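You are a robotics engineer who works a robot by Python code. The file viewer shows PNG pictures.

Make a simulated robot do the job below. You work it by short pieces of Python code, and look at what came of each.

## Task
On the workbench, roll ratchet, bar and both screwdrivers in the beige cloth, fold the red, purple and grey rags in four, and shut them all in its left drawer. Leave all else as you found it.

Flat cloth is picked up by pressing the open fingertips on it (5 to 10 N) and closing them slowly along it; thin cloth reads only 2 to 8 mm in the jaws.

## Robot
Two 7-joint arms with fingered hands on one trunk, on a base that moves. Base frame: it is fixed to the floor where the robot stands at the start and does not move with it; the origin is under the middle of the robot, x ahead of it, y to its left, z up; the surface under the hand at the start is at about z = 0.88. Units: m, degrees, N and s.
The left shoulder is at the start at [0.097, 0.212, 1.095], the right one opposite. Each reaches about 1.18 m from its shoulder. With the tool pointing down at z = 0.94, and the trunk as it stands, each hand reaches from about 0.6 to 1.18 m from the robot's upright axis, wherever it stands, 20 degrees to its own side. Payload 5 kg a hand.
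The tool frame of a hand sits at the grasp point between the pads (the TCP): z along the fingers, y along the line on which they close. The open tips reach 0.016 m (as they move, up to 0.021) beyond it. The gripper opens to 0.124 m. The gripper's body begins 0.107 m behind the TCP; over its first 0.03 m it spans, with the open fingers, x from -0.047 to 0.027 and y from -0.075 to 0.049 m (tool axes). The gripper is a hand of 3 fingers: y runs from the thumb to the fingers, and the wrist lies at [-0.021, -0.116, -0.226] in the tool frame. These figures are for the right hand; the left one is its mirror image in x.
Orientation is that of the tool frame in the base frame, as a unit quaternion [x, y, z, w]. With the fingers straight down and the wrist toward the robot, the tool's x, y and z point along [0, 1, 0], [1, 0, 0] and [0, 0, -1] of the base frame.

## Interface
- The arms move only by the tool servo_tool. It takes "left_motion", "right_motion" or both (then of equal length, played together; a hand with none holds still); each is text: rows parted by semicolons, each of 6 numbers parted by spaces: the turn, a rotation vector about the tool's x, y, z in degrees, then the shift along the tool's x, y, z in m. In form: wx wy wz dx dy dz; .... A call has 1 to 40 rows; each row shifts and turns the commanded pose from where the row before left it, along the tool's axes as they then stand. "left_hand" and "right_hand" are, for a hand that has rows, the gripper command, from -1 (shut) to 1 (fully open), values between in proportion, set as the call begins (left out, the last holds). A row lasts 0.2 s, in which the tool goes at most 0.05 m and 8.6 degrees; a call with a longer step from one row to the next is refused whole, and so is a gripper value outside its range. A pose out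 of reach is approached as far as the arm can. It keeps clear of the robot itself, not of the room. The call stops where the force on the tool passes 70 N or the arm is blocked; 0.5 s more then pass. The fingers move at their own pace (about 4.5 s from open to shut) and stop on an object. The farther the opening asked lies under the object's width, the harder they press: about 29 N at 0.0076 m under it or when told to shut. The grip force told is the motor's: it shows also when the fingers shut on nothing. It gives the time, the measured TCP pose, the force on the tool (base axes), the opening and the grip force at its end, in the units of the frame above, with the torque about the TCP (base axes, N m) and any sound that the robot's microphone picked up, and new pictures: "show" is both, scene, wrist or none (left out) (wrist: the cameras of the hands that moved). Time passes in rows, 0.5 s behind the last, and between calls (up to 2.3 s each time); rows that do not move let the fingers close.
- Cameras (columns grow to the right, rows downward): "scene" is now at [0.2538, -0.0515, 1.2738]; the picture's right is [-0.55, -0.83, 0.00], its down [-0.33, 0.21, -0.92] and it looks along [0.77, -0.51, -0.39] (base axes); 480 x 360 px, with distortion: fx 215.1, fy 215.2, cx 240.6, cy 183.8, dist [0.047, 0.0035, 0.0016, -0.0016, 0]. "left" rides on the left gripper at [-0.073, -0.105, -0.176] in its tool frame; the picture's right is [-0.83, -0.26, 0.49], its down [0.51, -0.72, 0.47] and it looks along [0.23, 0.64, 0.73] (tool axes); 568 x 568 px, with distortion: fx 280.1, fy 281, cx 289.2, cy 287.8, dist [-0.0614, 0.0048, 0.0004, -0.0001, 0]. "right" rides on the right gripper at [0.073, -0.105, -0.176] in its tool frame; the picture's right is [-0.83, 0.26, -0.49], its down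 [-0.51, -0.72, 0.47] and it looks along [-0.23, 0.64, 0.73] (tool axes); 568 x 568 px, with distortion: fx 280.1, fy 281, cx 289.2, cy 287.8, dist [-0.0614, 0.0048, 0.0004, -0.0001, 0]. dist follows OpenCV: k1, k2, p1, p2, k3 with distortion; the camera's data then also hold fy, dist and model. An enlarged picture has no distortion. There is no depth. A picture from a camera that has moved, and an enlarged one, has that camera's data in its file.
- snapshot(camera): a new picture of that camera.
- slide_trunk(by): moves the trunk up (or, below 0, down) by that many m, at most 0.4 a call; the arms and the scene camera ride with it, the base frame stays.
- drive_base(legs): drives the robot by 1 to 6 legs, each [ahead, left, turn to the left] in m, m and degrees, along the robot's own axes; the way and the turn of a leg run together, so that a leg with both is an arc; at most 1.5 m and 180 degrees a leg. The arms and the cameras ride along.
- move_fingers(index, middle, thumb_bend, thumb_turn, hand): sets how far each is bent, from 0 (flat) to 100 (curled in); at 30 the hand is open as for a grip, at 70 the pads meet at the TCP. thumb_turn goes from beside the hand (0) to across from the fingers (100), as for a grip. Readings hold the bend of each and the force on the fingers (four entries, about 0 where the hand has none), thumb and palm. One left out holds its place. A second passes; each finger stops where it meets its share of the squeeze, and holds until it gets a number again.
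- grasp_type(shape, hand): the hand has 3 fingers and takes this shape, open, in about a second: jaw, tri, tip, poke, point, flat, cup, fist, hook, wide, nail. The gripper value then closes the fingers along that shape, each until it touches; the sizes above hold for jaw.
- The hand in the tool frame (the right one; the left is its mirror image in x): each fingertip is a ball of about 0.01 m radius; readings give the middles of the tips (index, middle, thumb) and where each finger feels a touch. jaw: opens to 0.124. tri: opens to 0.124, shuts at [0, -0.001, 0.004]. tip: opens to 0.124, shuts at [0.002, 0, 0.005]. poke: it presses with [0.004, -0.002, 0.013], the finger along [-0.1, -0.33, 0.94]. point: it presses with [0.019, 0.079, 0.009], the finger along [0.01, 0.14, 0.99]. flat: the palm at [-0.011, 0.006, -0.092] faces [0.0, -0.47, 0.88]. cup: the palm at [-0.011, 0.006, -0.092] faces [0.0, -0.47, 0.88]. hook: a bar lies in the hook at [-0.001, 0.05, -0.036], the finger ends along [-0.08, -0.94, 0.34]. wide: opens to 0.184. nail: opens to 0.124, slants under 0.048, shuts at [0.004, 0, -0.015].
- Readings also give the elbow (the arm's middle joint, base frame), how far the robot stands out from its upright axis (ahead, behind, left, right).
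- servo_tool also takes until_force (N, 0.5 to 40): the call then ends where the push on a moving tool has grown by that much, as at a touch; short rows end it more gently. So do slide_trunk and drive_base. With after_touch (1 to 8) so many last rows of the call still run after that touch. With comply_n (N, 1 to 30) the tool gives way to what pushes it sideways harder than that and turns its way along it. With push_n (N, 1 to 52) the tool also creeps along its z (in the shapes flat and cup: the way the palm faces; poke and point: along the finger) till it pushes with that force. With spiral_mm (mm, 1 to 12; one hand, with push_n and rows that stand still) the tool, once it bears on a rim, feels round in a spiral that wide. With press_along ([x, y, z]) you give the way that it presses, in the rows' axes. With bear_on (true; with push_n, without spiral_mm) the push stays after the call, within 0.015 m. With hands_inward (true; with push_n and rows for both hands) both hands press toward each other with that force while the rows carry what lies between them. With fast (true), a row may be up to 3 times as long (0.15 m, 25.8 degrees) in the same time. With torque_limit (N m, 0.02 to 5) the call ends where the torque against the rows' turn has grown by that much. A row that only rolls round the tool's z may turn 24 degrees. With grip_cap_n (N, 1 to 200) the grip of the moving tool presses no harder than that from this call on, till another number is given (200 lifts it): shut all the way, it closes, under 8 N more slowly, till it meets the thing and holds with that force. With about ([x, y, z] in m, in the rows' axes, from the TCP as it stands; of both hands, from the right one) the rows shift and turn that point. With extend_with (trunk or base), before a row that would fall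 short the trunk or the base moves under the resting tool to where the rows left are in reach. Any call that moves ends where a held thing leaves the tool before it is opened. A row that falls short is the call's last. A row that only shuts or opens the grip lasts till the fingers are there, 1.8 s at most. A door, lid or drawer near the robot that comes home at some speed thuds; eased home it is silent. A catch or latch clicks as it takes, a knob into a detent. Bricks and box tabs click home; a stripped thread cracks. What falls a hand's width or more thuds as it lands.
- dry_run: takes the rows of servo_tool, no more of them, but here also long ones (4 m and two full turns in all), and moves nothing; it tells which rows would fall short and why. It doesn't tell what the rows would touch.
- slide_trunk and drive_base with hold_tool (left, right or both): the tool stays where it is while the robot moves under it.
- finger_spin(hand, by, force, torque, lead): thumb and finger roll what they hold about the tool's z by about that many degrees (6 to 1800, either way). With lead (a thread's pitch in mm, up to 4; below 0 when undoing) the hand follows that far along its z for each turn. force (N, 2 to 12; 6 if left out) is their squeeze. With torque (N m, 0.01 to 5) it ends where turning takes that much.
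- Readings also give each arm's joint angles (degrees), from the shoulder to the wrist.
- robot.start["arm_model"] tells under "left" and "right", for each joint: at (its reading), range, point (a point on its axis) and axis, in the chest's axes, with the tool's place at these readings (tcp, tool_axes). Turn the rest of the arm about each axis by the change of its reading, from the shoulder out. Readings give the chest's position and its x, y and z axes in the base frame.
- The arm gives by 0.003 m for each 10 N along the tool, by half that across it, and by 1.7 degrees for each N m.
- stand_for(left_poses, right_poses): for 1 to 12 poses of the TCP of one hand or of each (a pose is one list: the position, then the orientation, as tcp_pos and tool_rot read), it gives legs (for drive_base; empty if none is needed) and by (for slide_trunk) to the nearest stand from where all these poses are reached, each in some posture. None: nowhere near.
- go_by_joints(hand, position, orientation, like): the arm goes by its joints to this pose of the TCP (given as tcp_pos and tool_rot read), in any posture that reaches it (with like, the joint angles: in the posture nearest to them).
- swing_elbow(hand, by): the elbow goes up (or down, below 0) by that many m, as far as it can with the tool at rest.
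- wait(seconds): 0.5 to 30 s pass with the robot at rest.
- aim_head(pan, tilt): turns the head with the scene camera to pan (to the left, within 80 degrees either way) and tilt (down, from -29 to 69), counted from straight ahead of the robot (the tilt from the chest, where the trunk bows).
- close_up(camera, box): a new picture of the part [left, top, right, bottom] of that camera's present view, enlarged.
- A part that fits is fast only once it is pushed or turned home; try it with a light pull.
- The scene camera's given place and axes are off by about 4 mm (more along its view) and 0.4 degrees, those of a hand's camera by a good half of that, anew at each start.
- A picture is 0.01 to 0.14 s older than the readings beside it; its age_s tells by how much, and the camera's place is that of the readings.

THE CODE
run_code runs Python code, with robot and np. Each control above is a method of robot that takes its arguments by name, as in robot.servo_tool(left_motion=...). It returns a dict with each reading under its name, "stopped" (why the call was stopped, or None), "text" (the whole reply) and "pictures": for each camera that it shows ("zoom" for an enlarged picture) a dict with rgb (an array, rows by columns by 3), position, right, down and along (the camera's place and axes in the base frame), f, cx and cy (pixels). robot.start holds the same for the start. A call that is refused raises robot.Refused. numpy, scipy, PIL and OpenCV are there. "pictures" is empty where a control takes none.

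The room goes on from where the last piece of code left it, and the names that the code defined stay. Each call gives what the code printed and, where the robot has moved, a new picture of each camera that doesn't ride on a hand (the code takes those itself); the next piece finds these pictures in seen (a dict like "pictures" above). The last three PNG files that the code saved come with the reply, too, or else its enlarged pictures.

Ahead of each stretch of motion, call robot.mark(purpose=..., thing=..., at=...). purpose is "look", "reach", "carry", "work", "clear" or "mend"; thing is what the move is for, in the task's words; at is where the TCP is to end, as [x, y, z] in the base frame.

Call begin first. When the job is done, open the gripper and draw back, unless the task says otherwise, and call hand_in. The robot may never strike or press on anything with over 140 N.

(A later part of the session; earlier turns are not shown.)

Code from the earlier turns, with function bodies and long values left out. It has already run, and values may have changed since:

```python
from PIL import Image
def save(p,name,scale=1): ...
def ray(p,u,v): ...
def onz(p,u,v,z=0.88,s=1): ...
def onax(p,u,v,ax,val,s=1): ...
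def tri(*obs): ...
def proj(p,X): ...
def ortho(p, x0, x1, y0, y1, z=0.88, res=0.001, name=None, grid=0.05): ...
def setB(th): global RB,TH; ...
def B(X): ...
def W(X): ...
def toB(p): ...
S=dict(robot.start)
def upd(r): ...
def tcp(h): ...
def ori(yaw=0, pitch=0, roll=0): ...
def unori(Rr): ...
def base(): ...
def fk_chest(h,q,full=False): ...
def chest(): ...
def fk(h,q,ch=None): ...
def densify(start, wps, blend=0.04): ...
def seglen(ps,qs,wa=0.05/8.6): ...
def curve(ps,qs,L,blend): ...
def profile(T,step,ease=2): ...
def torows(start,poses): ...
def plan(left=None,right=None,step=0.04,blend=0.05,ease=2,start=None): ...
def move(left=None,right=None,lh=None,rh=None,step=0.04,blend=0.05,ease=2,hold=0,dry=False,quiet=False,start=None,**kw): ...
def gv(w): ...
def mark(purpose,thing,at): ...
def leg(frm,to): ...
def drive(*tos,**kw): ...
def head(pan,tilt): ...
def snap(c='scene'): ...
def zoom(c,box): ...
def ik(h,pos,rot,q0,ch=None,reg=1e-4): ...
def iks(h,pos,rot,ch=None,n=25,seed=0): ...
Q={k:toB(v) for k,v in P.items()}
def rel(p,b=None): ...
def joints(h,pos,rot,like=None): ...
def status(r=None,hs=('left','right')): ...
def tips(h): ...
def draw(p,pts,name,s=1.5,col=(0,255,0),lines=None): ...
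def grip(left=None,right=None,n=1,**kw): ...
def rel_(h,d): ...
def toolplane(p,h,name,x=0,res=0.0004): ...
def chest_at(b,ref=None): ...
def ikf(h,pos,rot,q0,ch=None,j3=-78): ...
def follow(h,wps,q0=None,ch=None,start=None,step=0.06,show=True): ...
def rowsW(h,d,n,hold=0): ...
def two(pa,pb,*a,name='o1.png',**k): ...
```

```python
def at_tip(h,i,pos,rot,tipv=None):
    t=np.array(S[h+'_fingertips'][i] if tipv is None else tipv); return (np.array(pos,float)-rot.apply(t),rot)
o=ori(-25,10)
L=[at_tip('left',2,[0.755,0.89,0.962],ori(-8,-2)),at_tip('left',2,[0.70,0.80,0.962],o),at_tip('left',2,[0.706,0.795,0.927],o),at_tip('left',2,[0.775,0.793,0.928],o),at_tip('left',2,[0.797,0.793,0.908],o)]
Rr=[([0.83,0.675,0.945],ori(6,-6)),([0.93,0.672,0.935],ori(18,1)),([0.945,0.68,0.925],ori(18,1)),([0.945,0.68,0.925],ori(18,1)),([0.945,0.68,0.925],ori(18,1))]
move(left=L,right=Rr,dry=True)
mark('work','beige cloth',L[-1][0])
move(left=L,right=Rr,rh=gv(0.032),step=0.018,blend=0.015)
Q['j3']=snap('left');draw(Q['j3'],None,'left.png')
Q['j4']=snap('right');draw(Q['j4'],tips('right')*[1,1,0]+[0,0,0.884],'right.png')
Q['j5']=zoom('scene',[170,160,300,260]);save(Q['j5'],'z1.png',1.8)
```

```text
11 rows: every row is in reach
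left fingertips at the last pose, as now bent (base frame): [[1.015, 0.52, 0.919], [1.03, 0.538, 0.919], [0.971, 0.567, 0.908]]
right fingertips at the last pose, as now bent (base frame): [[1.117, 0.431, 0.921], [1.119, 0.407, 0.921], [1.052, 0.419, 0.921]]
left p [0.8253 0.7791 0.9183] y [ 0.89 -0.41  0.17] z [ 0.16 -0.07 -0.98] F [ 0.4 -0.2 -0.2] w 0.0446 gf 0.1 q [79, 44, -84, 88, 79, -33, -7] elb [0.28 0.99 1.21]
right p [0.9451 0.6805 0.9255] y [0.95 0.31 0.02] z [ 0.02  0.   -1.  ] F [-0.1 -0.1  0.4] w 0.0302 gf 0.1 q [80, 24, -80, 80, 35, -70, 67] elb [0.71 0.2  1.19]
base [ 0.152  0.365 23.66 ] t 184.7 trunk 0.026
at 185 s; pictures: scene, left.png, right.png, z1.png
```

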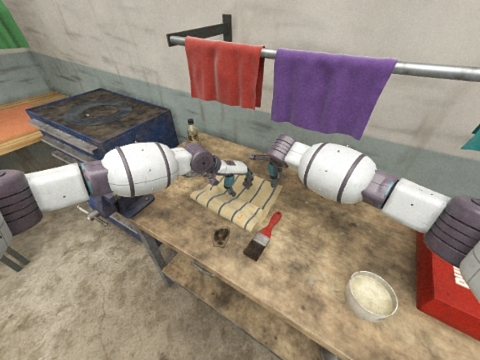

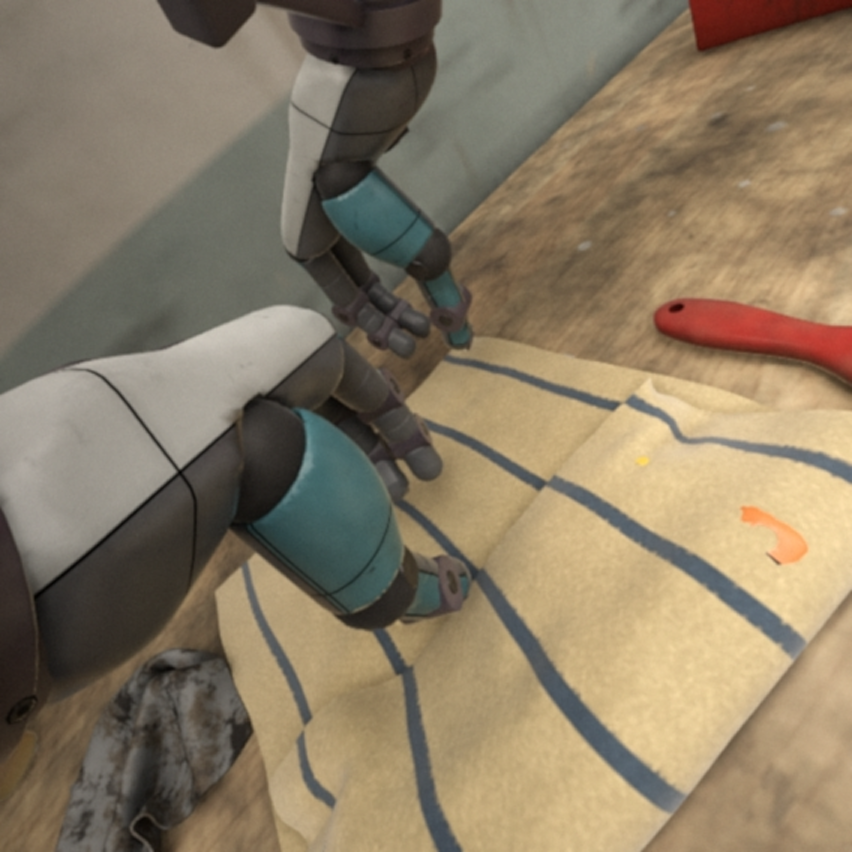

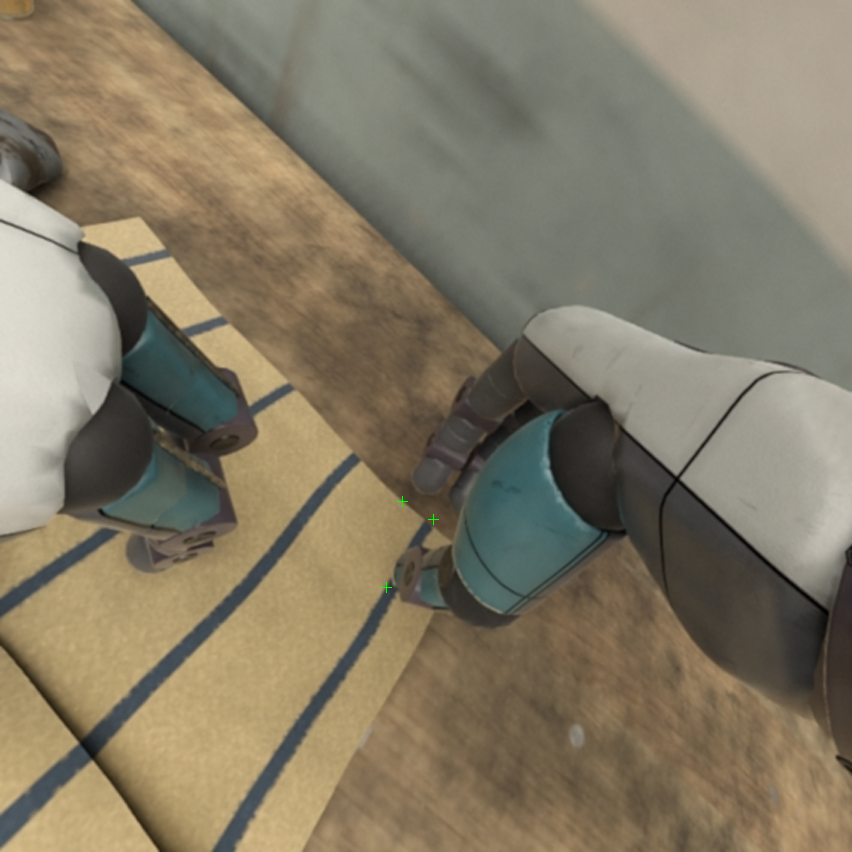

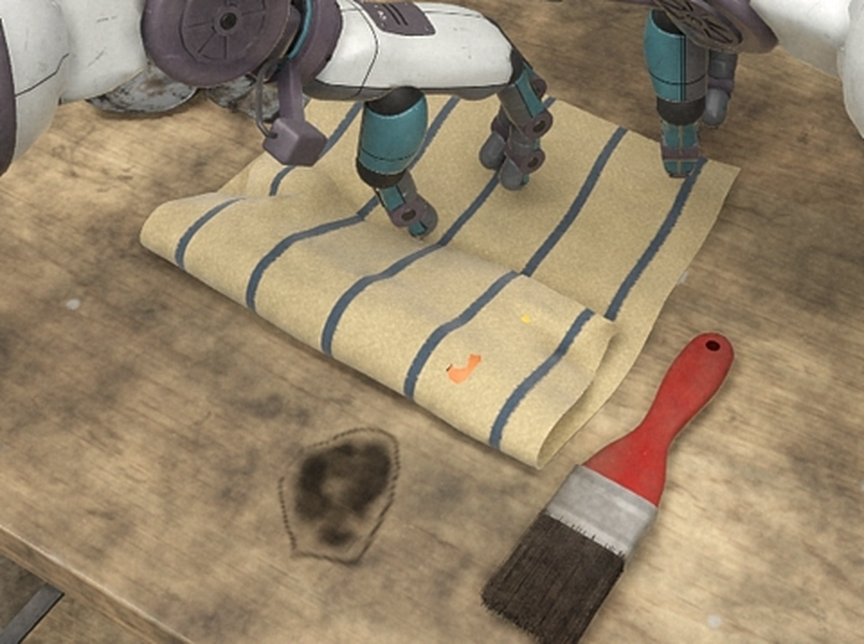

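```python
print(onz(Q['j4'],357,457,0.884,1.5),onz(Q['j4'],430,522,0.884,1.5),onz(Q['j4'],170,256,0.884,1.5),onz(Q['j4'],140,218,0.884,1.5))
mark('reach','beige cloth',[0.949,0.91,0.90])
move(left=[([0.85,0.80,0.94],ori(-20,8)),([0.935,0.895,0.93],ori(-5,2)),([0.949,0.908,0.912],ori(-3,2))],right=[([0.945,0.68,0.925],ori(14,1)),([0.945,0.682,0.92],ori(6,2)),([0.945,0.682,0.912],ori(5,2))],lh=gv(0.031),step=0.03)
Q['j6']=snap('left');draw(Q['j6'],tips('left')*[1,1,0]+[0,0,0.884],'left.png')
Q['j7']=snap('right');draw(Q['j7'],tips('right')*[1,1,0]+[0,0,0.884],'right.png')
print(tips('left'),tips('right'))
```

```text
[0.9667 0.7348 0.884 ] [0.9705 0.6745 0.884 ] [0.9737 0.91   0.884 ] [0.9778 0.9452 0.884 ]
left p [0.9502 0.9078 0.913 ] y [ 1.   -0.06  0.04] z [ 0.04 -0.01 -1.  ] F [ 0.6  0.1 -0.1] w 0.031 gf 0.1 q [84, 29, -82, 55, 78, -40, -2] elb [0.39 0.92 1.22]
right p [0.9451 0.682  0.9122] y [0.99 0.09 0.03] z [ 0.03  0.01 -1.  ] F [0.2 0.1 0.5] w 0.0302 gf 0.0 q [78, 21, -79, 78, 29, -77, 79] elb [0.7  0.22 1.17]
base [ 0.152  0.365 23.66 ] t 186.9 trunk 0.026
[[0.9752 0.8975 0.9087]
 [0.976  0.9221 0.9087]
 [0.9241 0.9099 0.907 ]] [[0.9698 0.6928 0.9081]
 [0.9717 0.6693 0.9076]
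 [0.919  0.6795 0.9075]]
at 187 s; pictures: scene, left.png, right.png
```

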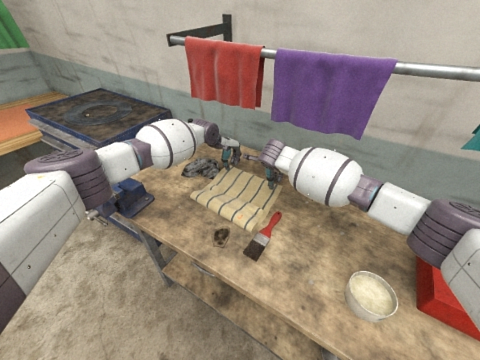

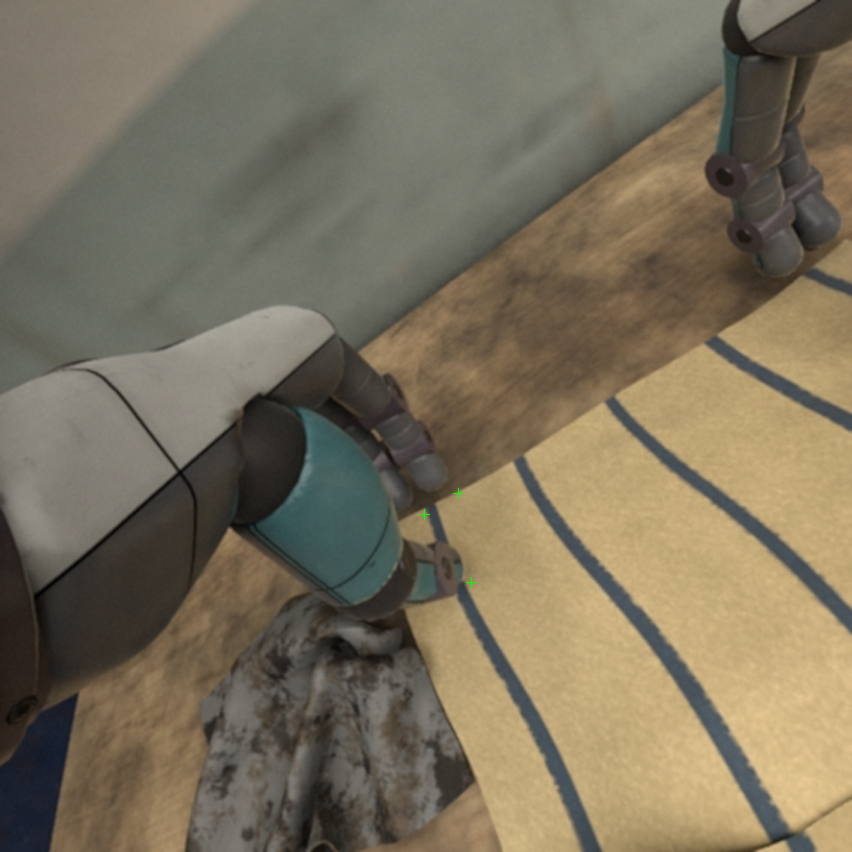

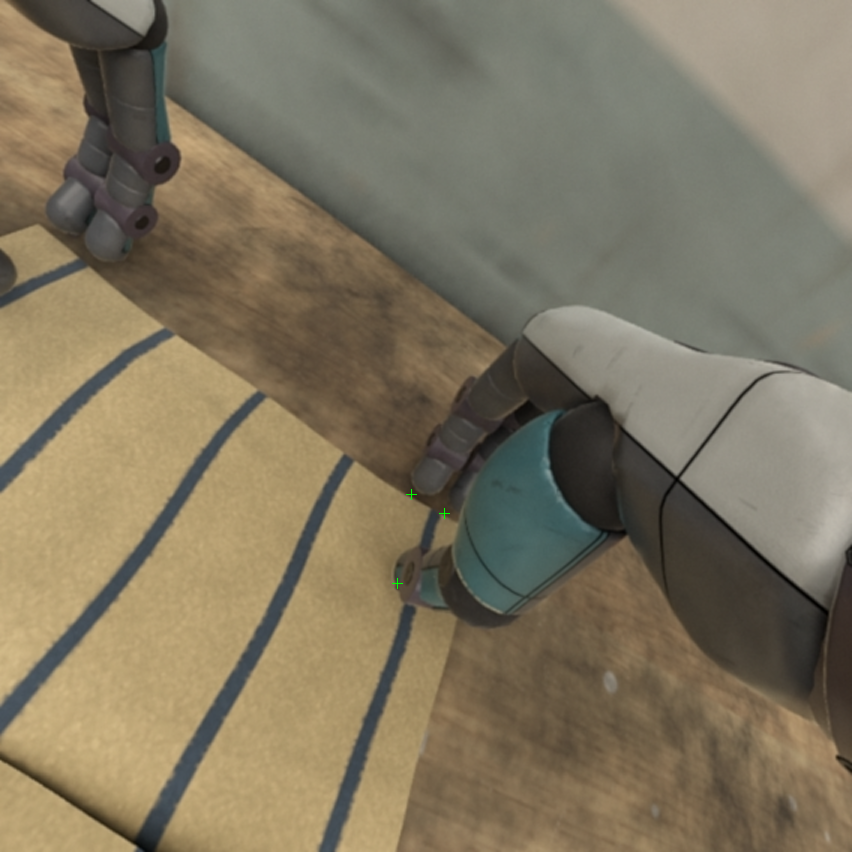

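```python
def pinch(H,ztouch=0.897,push=6,n=None):
    # H: hand -> (xy target or None, shift vector during closing)
    mv={h:[(np.r_[v[0] if v[0] is not None else tcp(h)[0][:2],ztouch],None)] for h,v in H.items()}
    move(**mv,step=0.007,until_force=3,quiet=True)
    w=max(S[h+'_gripper_width'] for h in H);n=n or max(3,int(round(w/0.0275/0.2)))
    r=upd(robot.servo_tool(**{h+'_motion':'0 0 0 0 0 0' for h in H},push_n=push,bear_on=True))
    r=upd(robot.servo_tool(**{h+'_motion':rowsW(h,v[1],n,3) for h,v in H.items()},**{h+'_hand':-1 for h in H},push_n=push,grip_cap_n=200));status(r,tuple(H));return r
mark('work','beige cloth',[0.936,0.908,0.90])
pinch({'left':([0.950,0.908],[-0.013,0,0]),'right':([0.943,0.682],[-0.013,-0.001,0])})
Q['j8']=snap('left');draw(Q['j8'],None,'left.png')
Q['j9']=snap('right');draw(Q['j9'],None,'right.png')
print(tips('left'),tips('right'))
```

```text
+ left_mean force : [-1.92, -0.53, 5.06]
  + right_mean force : [-0.26, 0.68, 5.32]
left p [0.9359 0.9072 0.8996] y [ 1.   -0.06  0.04] z [ 0.04 -0.   -1.  ] F [-1.8 -1.6  4.7] w 0.0 gf 29.0 q [83, 30, -82, 57, 77, -40, 0] elb [0.38 0.93 1.21]
right p [0.9291 0.6807 0.899 ] y [0.99 0.09 0.04] z [ 0.03  0.01 -1.  ] F [-0.2  0.6  4.3] w 0.0 gf 29.4 q [77, 22, -80, 79, 28, -77, 81] elb [0.7  0.22 1.16]
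base [ 0.152  0.365 23.66 ] t 191.6 trunk 0.025
[[0.9414 0.8981 0.895 ]
 [0.9362 0.9241 0.8964]
 [0.9318 0.9083 0.8965]] [[0.9305 0.6893 0.8947]
 [0.9305 0.6647 0.8956]
 [0.9202 0.6795 0.8957]]
at 192 s; pictures: scene, left.png, right.png
```

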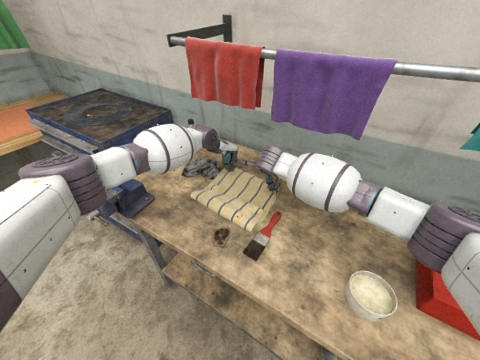

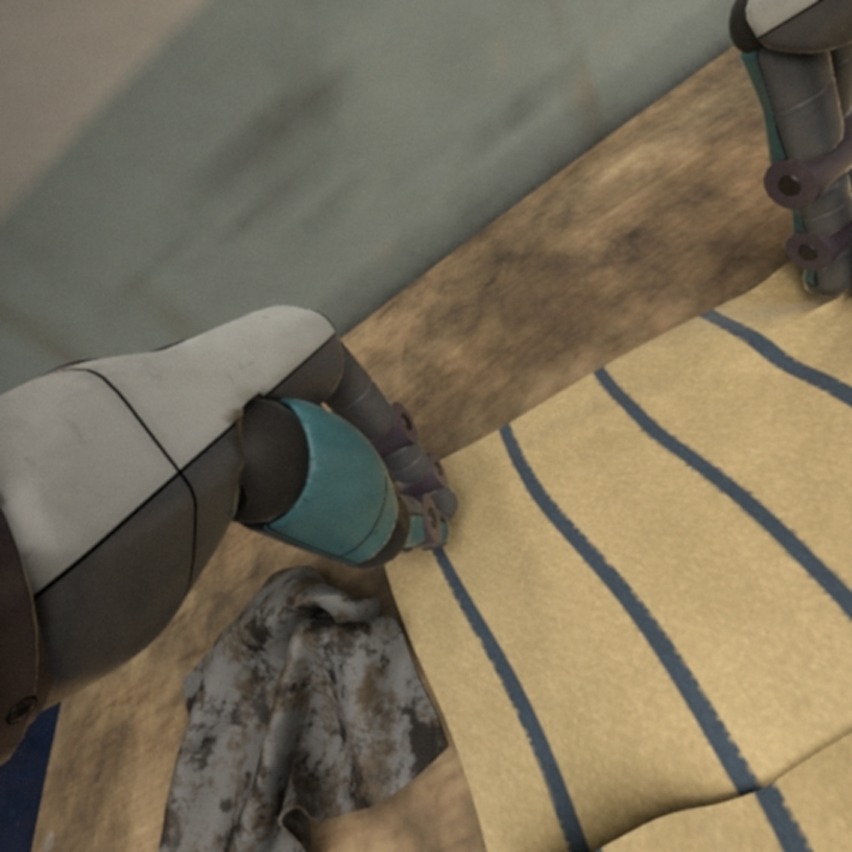

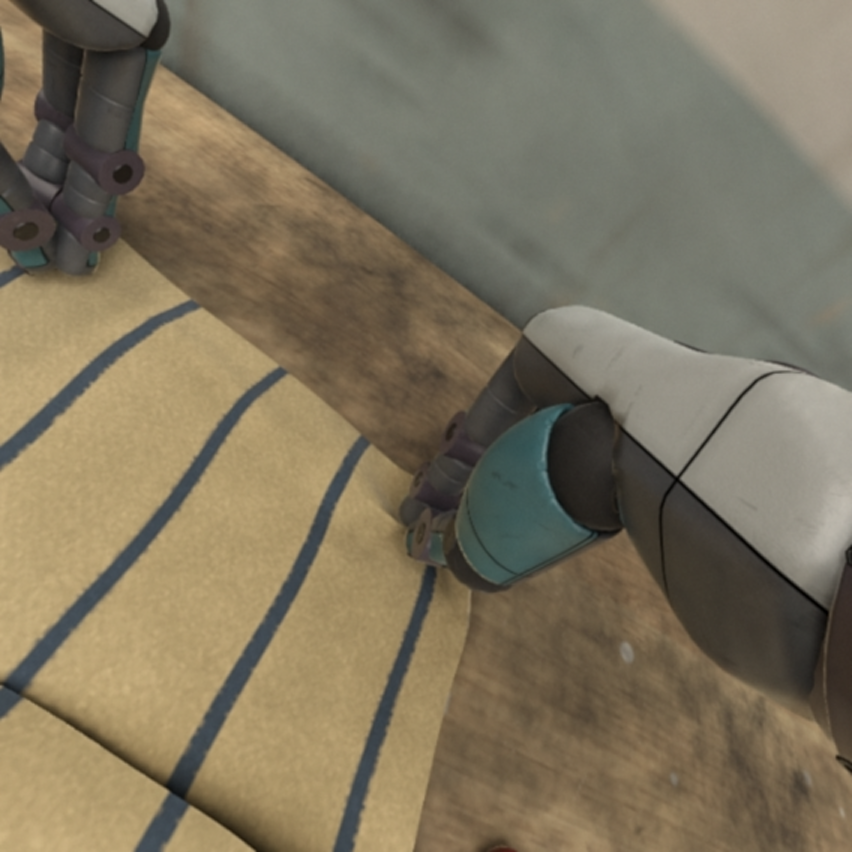

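```python
mark('mend','beige cloth',[0.935,0.905,0.90])
move(left=[([0.936,0.906,0.908],None)],right=[([0.928,0.684,0.908],None)],lh=gv(0.048),rh=gv(0.048),step=0.006,ease=0,hold=8)
Q['k0']=snap('left');draw(Q['k0'],tips('left')*[1,1,0]+[0,0,0.884],'left.png')
Q['k1']=snap('right');draw(Q['k1'],tips('right')*[1,1,0]+[0,0,0.884],'right.png')
print(tips('left'),tips('right'))
```

```text
+ left_mean force : [0.38, -0.18, -0.23]
  + right_mean force : [-0.05, 0.05, 0.05]
left p [0.9368 0.9065 0.9058] y [ 1.   -0.06  0.04] z [ 0.04 -0.   -1.  ] F [ 0.4  0.  -0.2] w 0.0443 gf 0.1 q [83, 31, -82, 58, 76, -40, 0] elb [0.38 0.93 1.22]
right p [0.9294 0.6841 0.9058] y [0.99 0.09 0.04] z [ 0.04  0.01 -1.  ] F [0. 0. 0.] w 0.0464 gf 0.1 q [78, 21, -79, 80, 28, -78, 81] elb [0.7  0.22 1.17]
base [ 0.152  0.365 23.66 ] t 193.8 trunk 0.025
[[0.9691 0.8952 0.9019]
 [0.9717 0.92   0.9022]
 [0.9024 0.9081 0.9016]] [[0.9624 0.6949 0.902 ]
 [0.9649 0.6717 0.9015]
 [0.8948 0.6805 0.9015]]
at 194 s; pictures: scene, left.png, right.png
```

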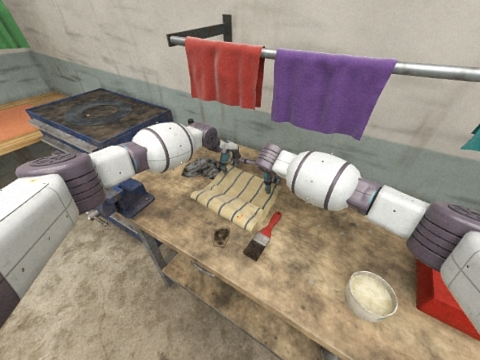

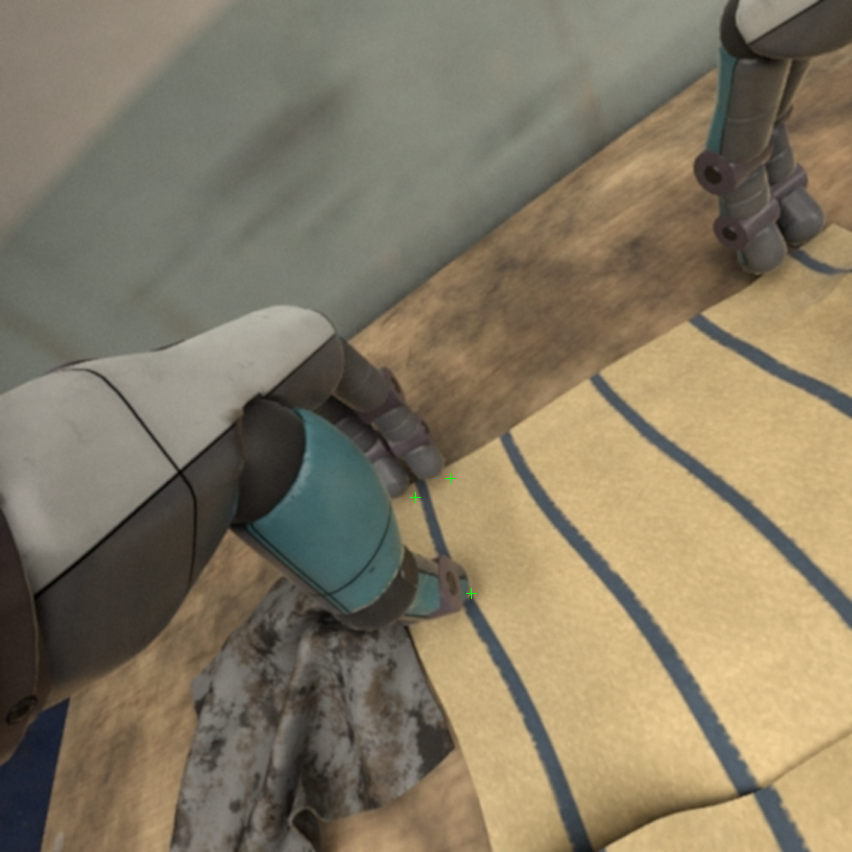

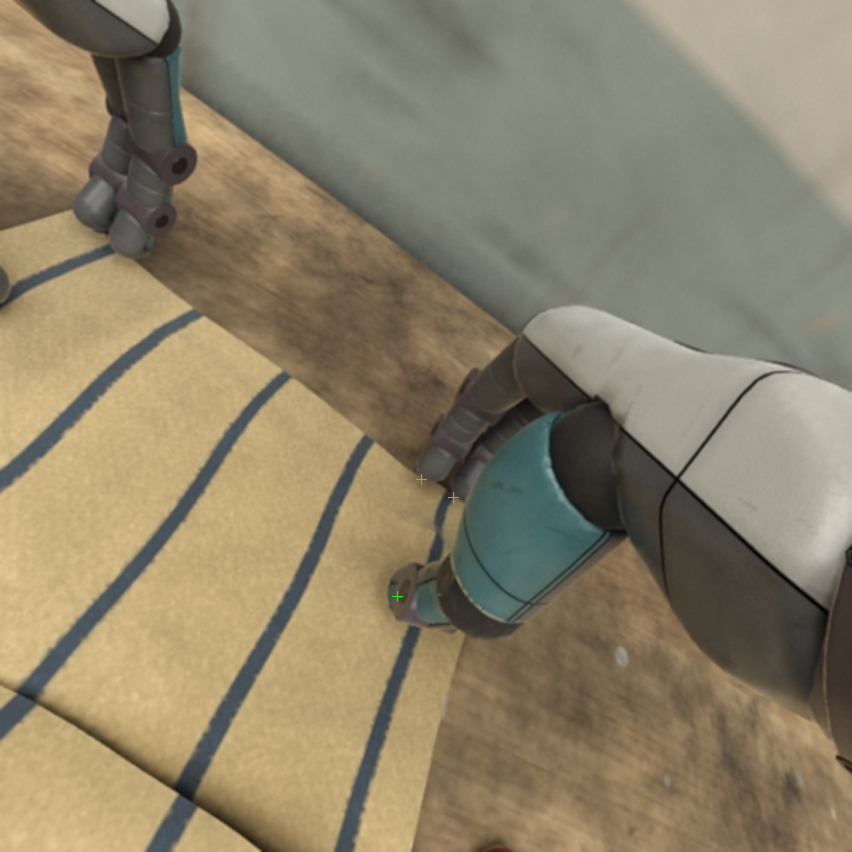

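```python
pinch({'left':([0.932,0.906],[-0.017,0,0]),'right':([0.923,0.684],[-0.017,-0.001,0])},push=8)
Q['k2']=snap('left');draw(Q['k2'],None,'left.png')
Q['k3']=snap('right');draw(Q['k3'],None,'right.png')
print(S['left_fingertips'],S['right_fingertips'])
```

```text
+ left_mean force : [-3.44, -0.01, 7.37]
  + right_mean force : [-1.06, 0.78, 5.5]
left p [0.9167 0.9052 0.8998] y [ 1.   -0.06  0.04] z [ 0.04 -0.   -1.  ] F [-2.5 -2.4  5.1] w 0.0 gf 29.0 q [82, 33, -82, 62, 74, -40, 3] elb [0.36 0.94 1.21]
right p [0.9078 0.684  0.8984] y [0.99 0.1  0.04] z [ 0.04  0.01 -1.  ] F [-1.3  1.   4.9] w 0.0 gf 28.8 q [76, 22, -79, 82, 27, -79, 82] elb [0.7  0.22 1.16]
base [ 0.152  0.365 23.66 ] t 198.3 trunk 0.026
[[-0.0088, 0.0018, 0.005], [0.0157, -0.0012, 0.0033], [0.0011, -0.0082, 0.0041]] [[0.0088, -0.0008, 0.0039], [-0.0158, 0.001, 0.0015], [-0.0017, -0.0086, 0.0029]]
at 199 s; pictures: scene, left.png, right.png
```

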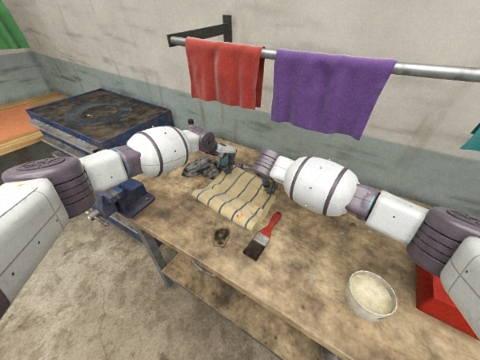

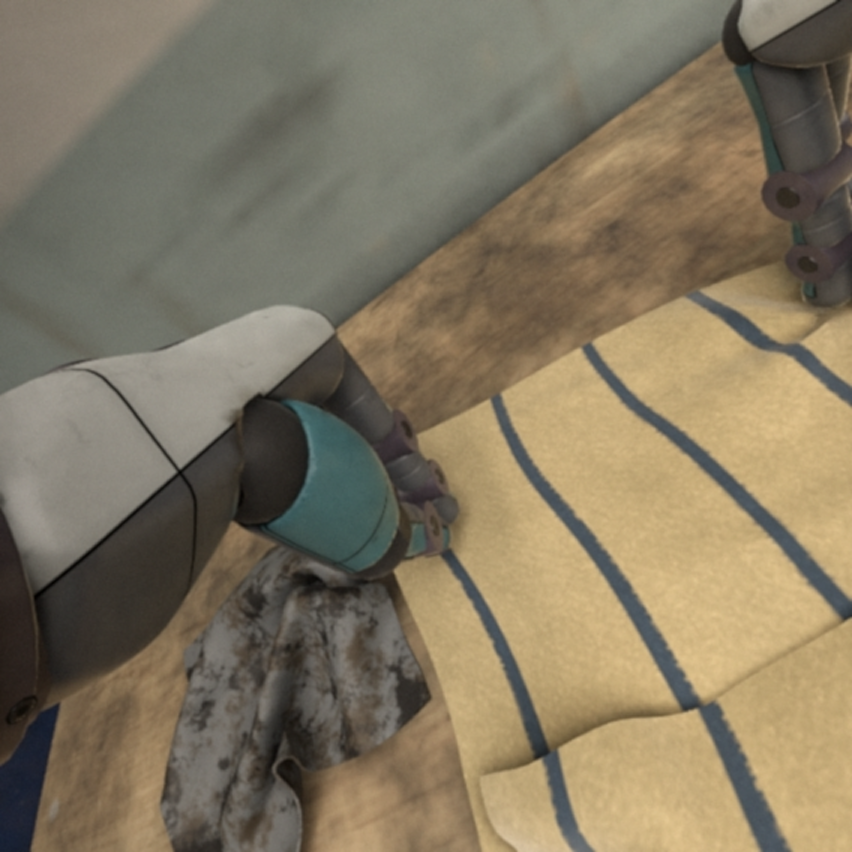

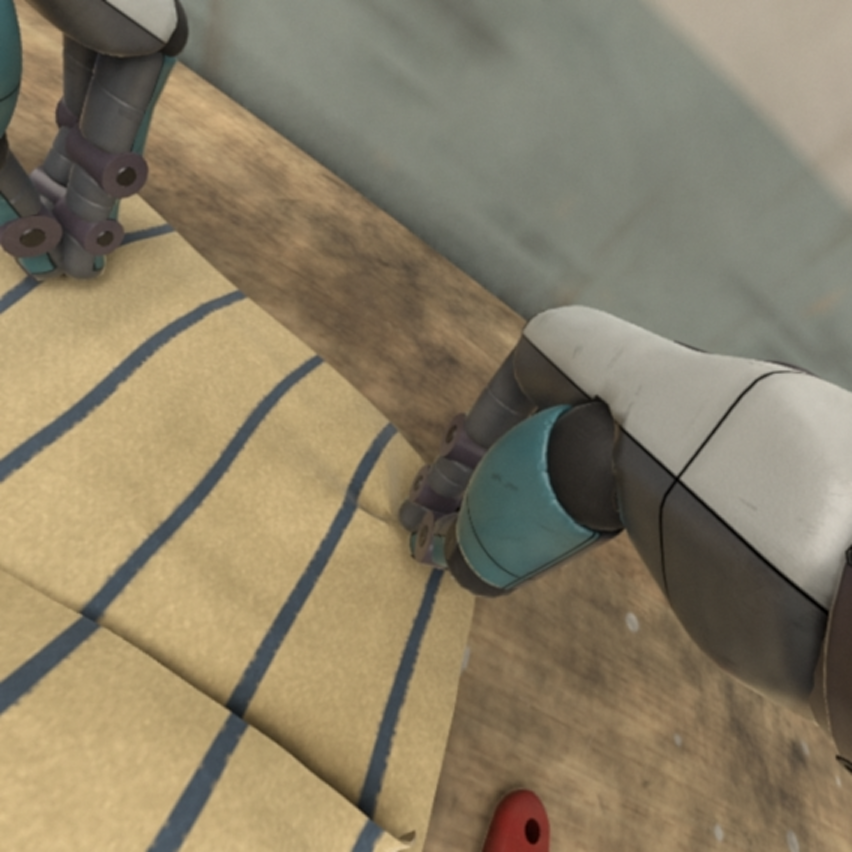

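```python
print('torque now',B(S['left_wrist_torque']),B(S['right_wrist_torque']))
move(left=[([0.932,0.906,0.908],ori(-3,-1.0))],right=[(rel_('right',[-0.004,0,0.018]),None)],lh=gv(0.05),step=0.006,ease=0,hold=7)
F0=B(S['left_force']);T0=B(S['left_wrist_torque']);print(F0,T0,tips('left'))
Q['k4']=snap('right');draw(Q['k4'],None,'right.png')
move(left=[([0.932,0.906,0.897],None)],step=0.006,until_force=3,quiet=True)
r=upd(robot.servo_tool(left_motion='0 0 0 0 0 0; 0 0 0 0 0 0',push_n=7,bear_on=True));status(r,['left'])
print('dF',B(S['left_force'])-F0,'dT',B(S['left_wrist_torque'])-T0,tips('left'))
Q['k5']=snap('left');draw(Q['k5'],None,'left.png')
```

```text
torque now [-0.0015  0.1649  0.04  ] [-0.0054  0.0606 -0.03  ]
  + left_mean force : [0.28, -0.29, -0.21]
  + right_mean force : [-0.09, 0.02, 0.15]
left p [0.9331 0.9068 0.9048] y [ 1.   -0.05 -0.02] z [-0.02 -0.   -1.  ] F [ 0.4 -0.2 -0.2] w 0.0497 gf 0.0 q [84, 30, -81, 56, 76, -44, 0] elb [0.39 0.92 1.22]
right p [0.9054 0.6832 0.9127] y [0.99 0.09 0.04] z [ 0.04  0.01 -1.  ] F [-0.1 -0.   0.2] w 0.0 gf 29.0 q [77, 22, -79, 84, 28, -81, 82] elb [0.7  0.21 1.16]
base [ 0.152  0.365 23.66 ] t 203.0 trunk 0.026
[ 0.3658 -0.2149 -0.2   ] [0.019  0.0463 0.    ] [[0.968  0.8966 0.8991]
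 [0.9691 0.9203 0.8992]
 [0.8967 0.9084 0.9013]]
  + left_mean force : [0.37, -0.38, 5.12]
  + left_still pressing with : 7
  + left_touch : [[-0.0141, 0.0359, 0.0163], None, None]
  + right_mean force : [0.09, -0.19, 0.06]
left p [0.9332 0.9066 0.8999] y [ 1.   -0.05 -0.  ] z [-0.  0. -1.] F [ 0.3 -1.1  9. ] w 0.0497 gf 0.0 q [83, 29, -81, 56, 76, -43, 0] elb [0.39 0.92 1.21]
base [ 0.152  0.365 23.66 ] t 205.1 trunk 0.026
dF [-0.0893 -0.8497  9.2   ] dT [ 0.0249 -0.3345  0.02  ] [[0.9673 0.8967 0.8945]
 [0.9677 0.9203 0.8959]
 [0.8968 0.9082 0.896 ]]
at 205 s; pictures: scene, right.png, left.png
```

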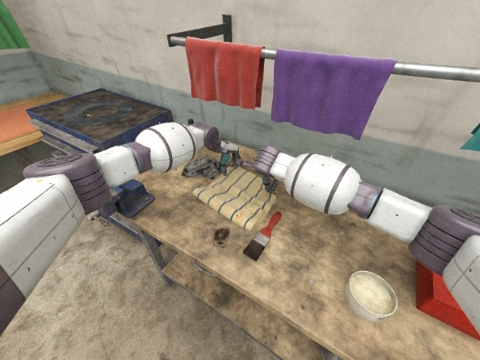

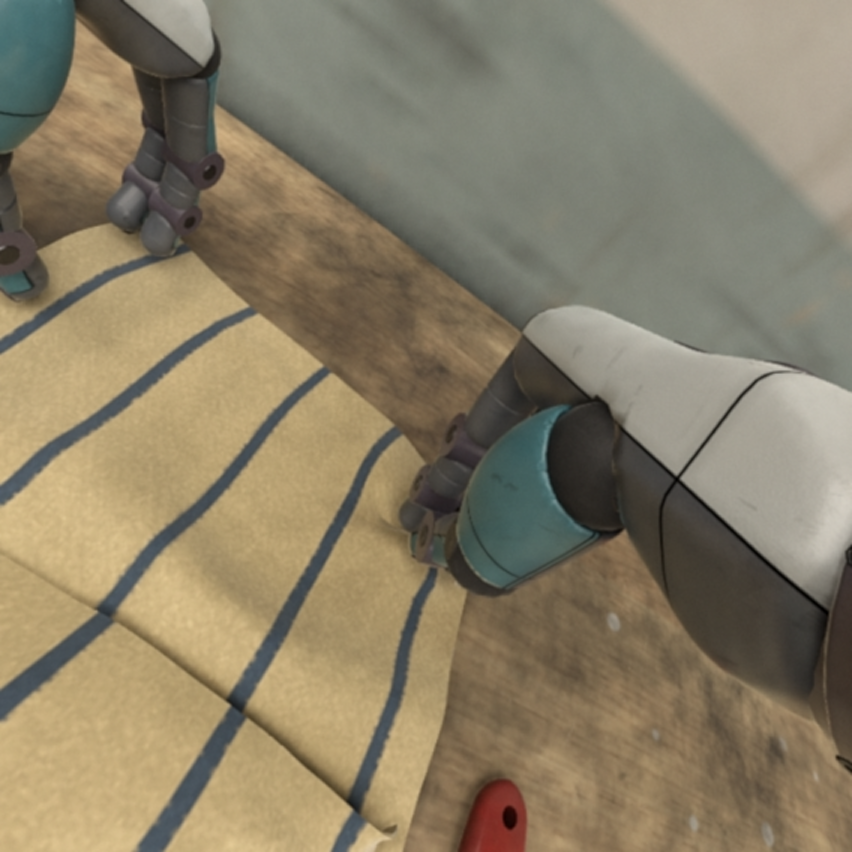

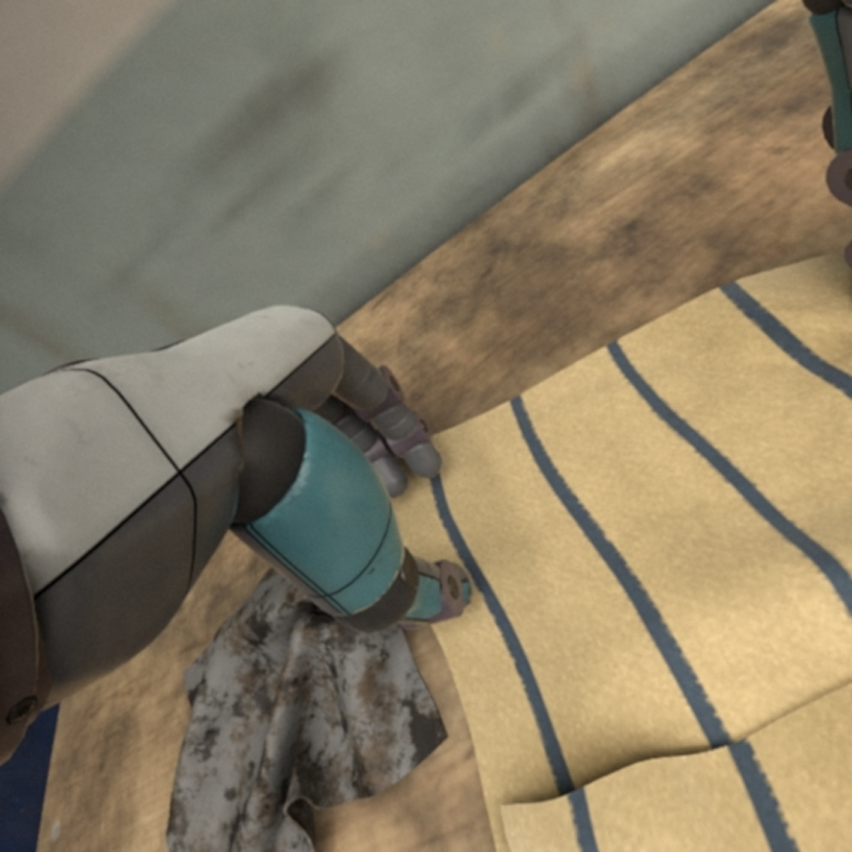

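```python
r=upd(robot.servo_tool(left_motion=rowsW('left',[-0.016,0,0],9,3),left_hand=-1,push_n=7));status(r,['left'])
print(B(S['left_wrist_torque'])-T0,S['left_fingertips'])
Q['k6']=snap('left');draw(Q['k6'],None,'left.png')
Q['k7']=snap('right');draw(Q['k7'],None,'right.png')
```

```text
+ left_mean force : [0.82, -0.56, 7.26]
  + left_touch : [None, None, [-0.0034, -0.0169, 0.0169]]
  + right_mean force : [-0.01, -0.12, 0.17]
left p [0.9162 0.9058 0.8998] y [ 1.   -0.05 -0.02] z [-0.02 -0.   -1.  ] F [-0.2 -0.5  6. ] w 0.0 gf 29.4 q [82, 32, -81, 60, 75, -44, 2] elb [0.37 0.93 1.21]
base [ 0.152  0.365 23.66 ] t 208.0 trunk 0.026
[-0.0298  0.0749  0.02  ] [[-0.0086, 0.0056, 0.0057], [0.0153, 0.0042, 0.004], [0.0003, -0.0112, 0.0054]]
at 208 s; pictures: scene, left.png, right.png
```

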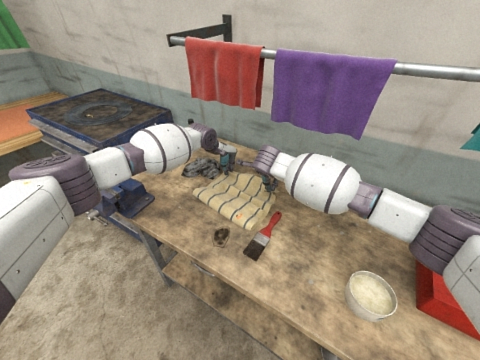

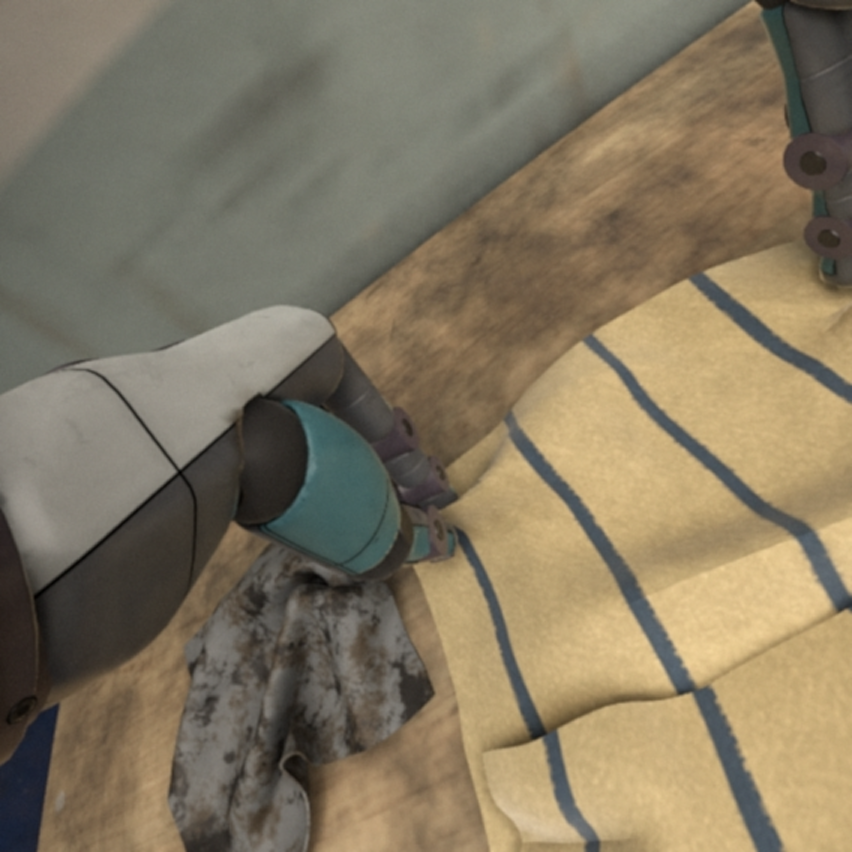

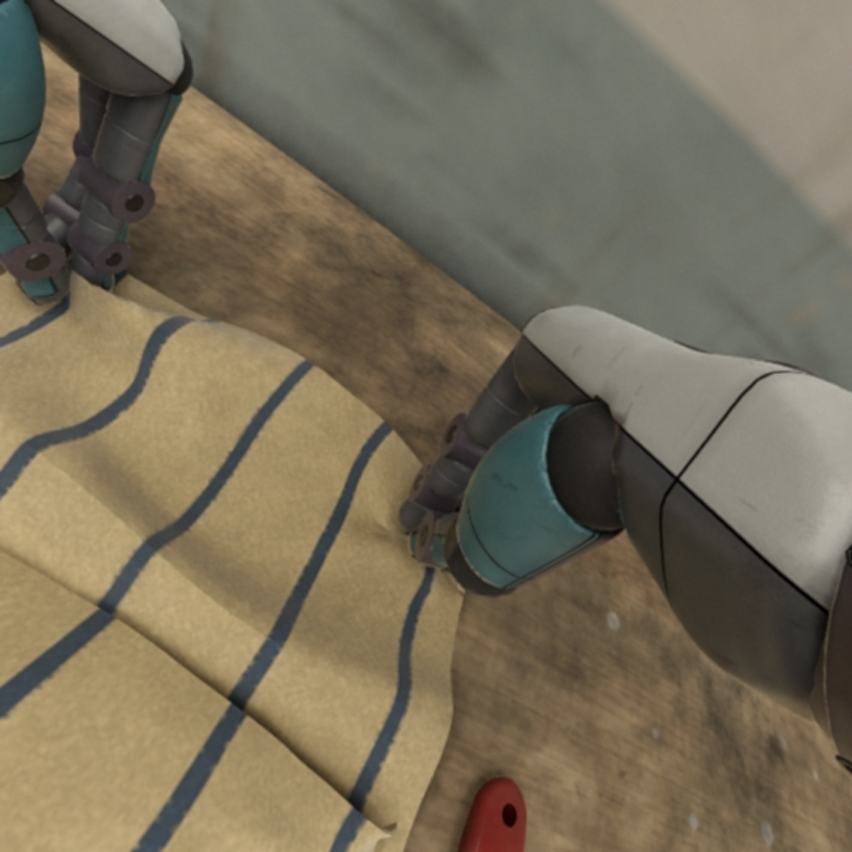

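```python
L=[([0.895,0.906,0.965],ori(-3,4)),([0.79,0.906,1.005],ori(-3,10)),([0.70,0.906,0.965],ori(-3,15)),([0.675,0.906,0.935],ori(-3,15))]
Rr=[([0.89,0.683,0.965],ori(5,4)),([0.79,0.683,1.0],ori(6,10)),([0.705,0.683,0.965],ori(7,15)),([0.68,0.683,0.935],ori(7,15))]
follow('left',L);follow('right',Rr);move(left=L,right=Rr,dry=True)
print('tub rim',tri((Q['s6'],441,174,2),(Q['b0'],641,560,2),(Q['e0'],248,465,2)))
```

```text
left [0.895 0.906 0.965] err 0.0 q [ 83.  39. -78.  73.  70. -44.   9.] elb [0.33 0.97 1.23] wr [0.77 0.93 1.18]
left [0.79  0.906 1.005] err 0.0 q [ 81.  55. -78.  95.  62. -40.  20.] elb [0.21 1.02 1.25] wr [0.64 0.94 1.21]
left [0.7   0.906 0.965] err 0.0 q [ 73.  65. -78. 107.  50. -30.  30.] elb [0.11 1.04 1.25] wr [0.53 0.94 1.15]
left [0.675 0.906 0.935] err 0.0 q [ 69.  67. -78. 108.  46. -27.  33.] elb [0.09 1.03 1.24] wr [0.51 0.94 1.12]
right [0.89  0.683 0.965] err 0.0 q [ 79.  23. -78.  89.  28. -87.  83.] elb [0.71 0.21 1.18] wr [0.76 0.65 1.18]
right [0.79  0.683 1.   ] err 0.0 q [ 76.  23. -78. 105.  19. -99.  89.] elb [0.7  0.21 1.16] wr [0.64 0.65 1.2 ]
right [0.705 0.683 0.965] err 0.0 q [  66.   19.  -78.  112.    4. -107.   89.] elb [0.66 0.22 1.09] wr [0.54 0.64 1.15]
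right [0.68  0.683 0.935] err 0.0 q [  62.   18.  -78.  112.   -1. -107.   89.] elb [0.64 0.22 1.06] wr [0.51 0.64 1.12]
10 rows: every row is in reach
left fingertips at the last pose, as now bent (base frame): [[0.884, 0.697, 0.927], [0.89, 0.722, 0.928], [0.872, 0.711, 0.923]]
right fingertips at the last pose, as now bent (base frame): [[0.833, 0.499, 0.931], [0.829, 0.475, 0.933], [0.822, 0.489, 0.929]]
tub rim (array([0.6631, 0.2681, 0.939 ]), [0.0072, 0.0025, 0.008])
at 208 s; pictures: scene
```

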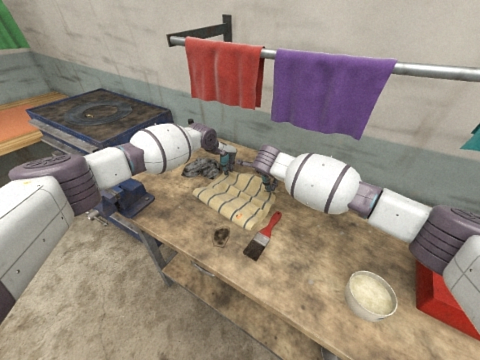

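```python
mark('work','beige cloth',L[-1][0])
move(left=L,right=Rr,step=0.022)
Q['k8']=snap('left');draw(Q['k8'],None,'left.png')
Q['k9']=snap('right');draw(Q['k9'],None,'right.png')
Q['k10']=zoom('scene',[160,150,310,270]);save(Q['k10'],'z1.png',1.8)
```

```text
left p [0.6748 0.9065 0.9307] y [ 0.96 -0.05  0.26] z [ 0.26 -0.01 -0.97] F [ 1.3 -0.7 -0.2] w 0.0 gf 29.2 q [68, 67, -77, 108, 45, -27, 33] elb [0.09 1.03 1.24]
right p [0.6801 0.684  0.9342] y [0.96 0.12 0.26] z [ 0.26  0.03 -0.97] F [-0.  -0.3  0.1] w 0.0 gf 28.7 q [73, 19, -89, 112, 9, -106, 100] elb [0.68 0.23 1.12]
base [ 0.152  0.365 23.66 ] t 212.0 trunk 0.026
at 213 s; pictures: scene, left.png, right.png, z1.png
```

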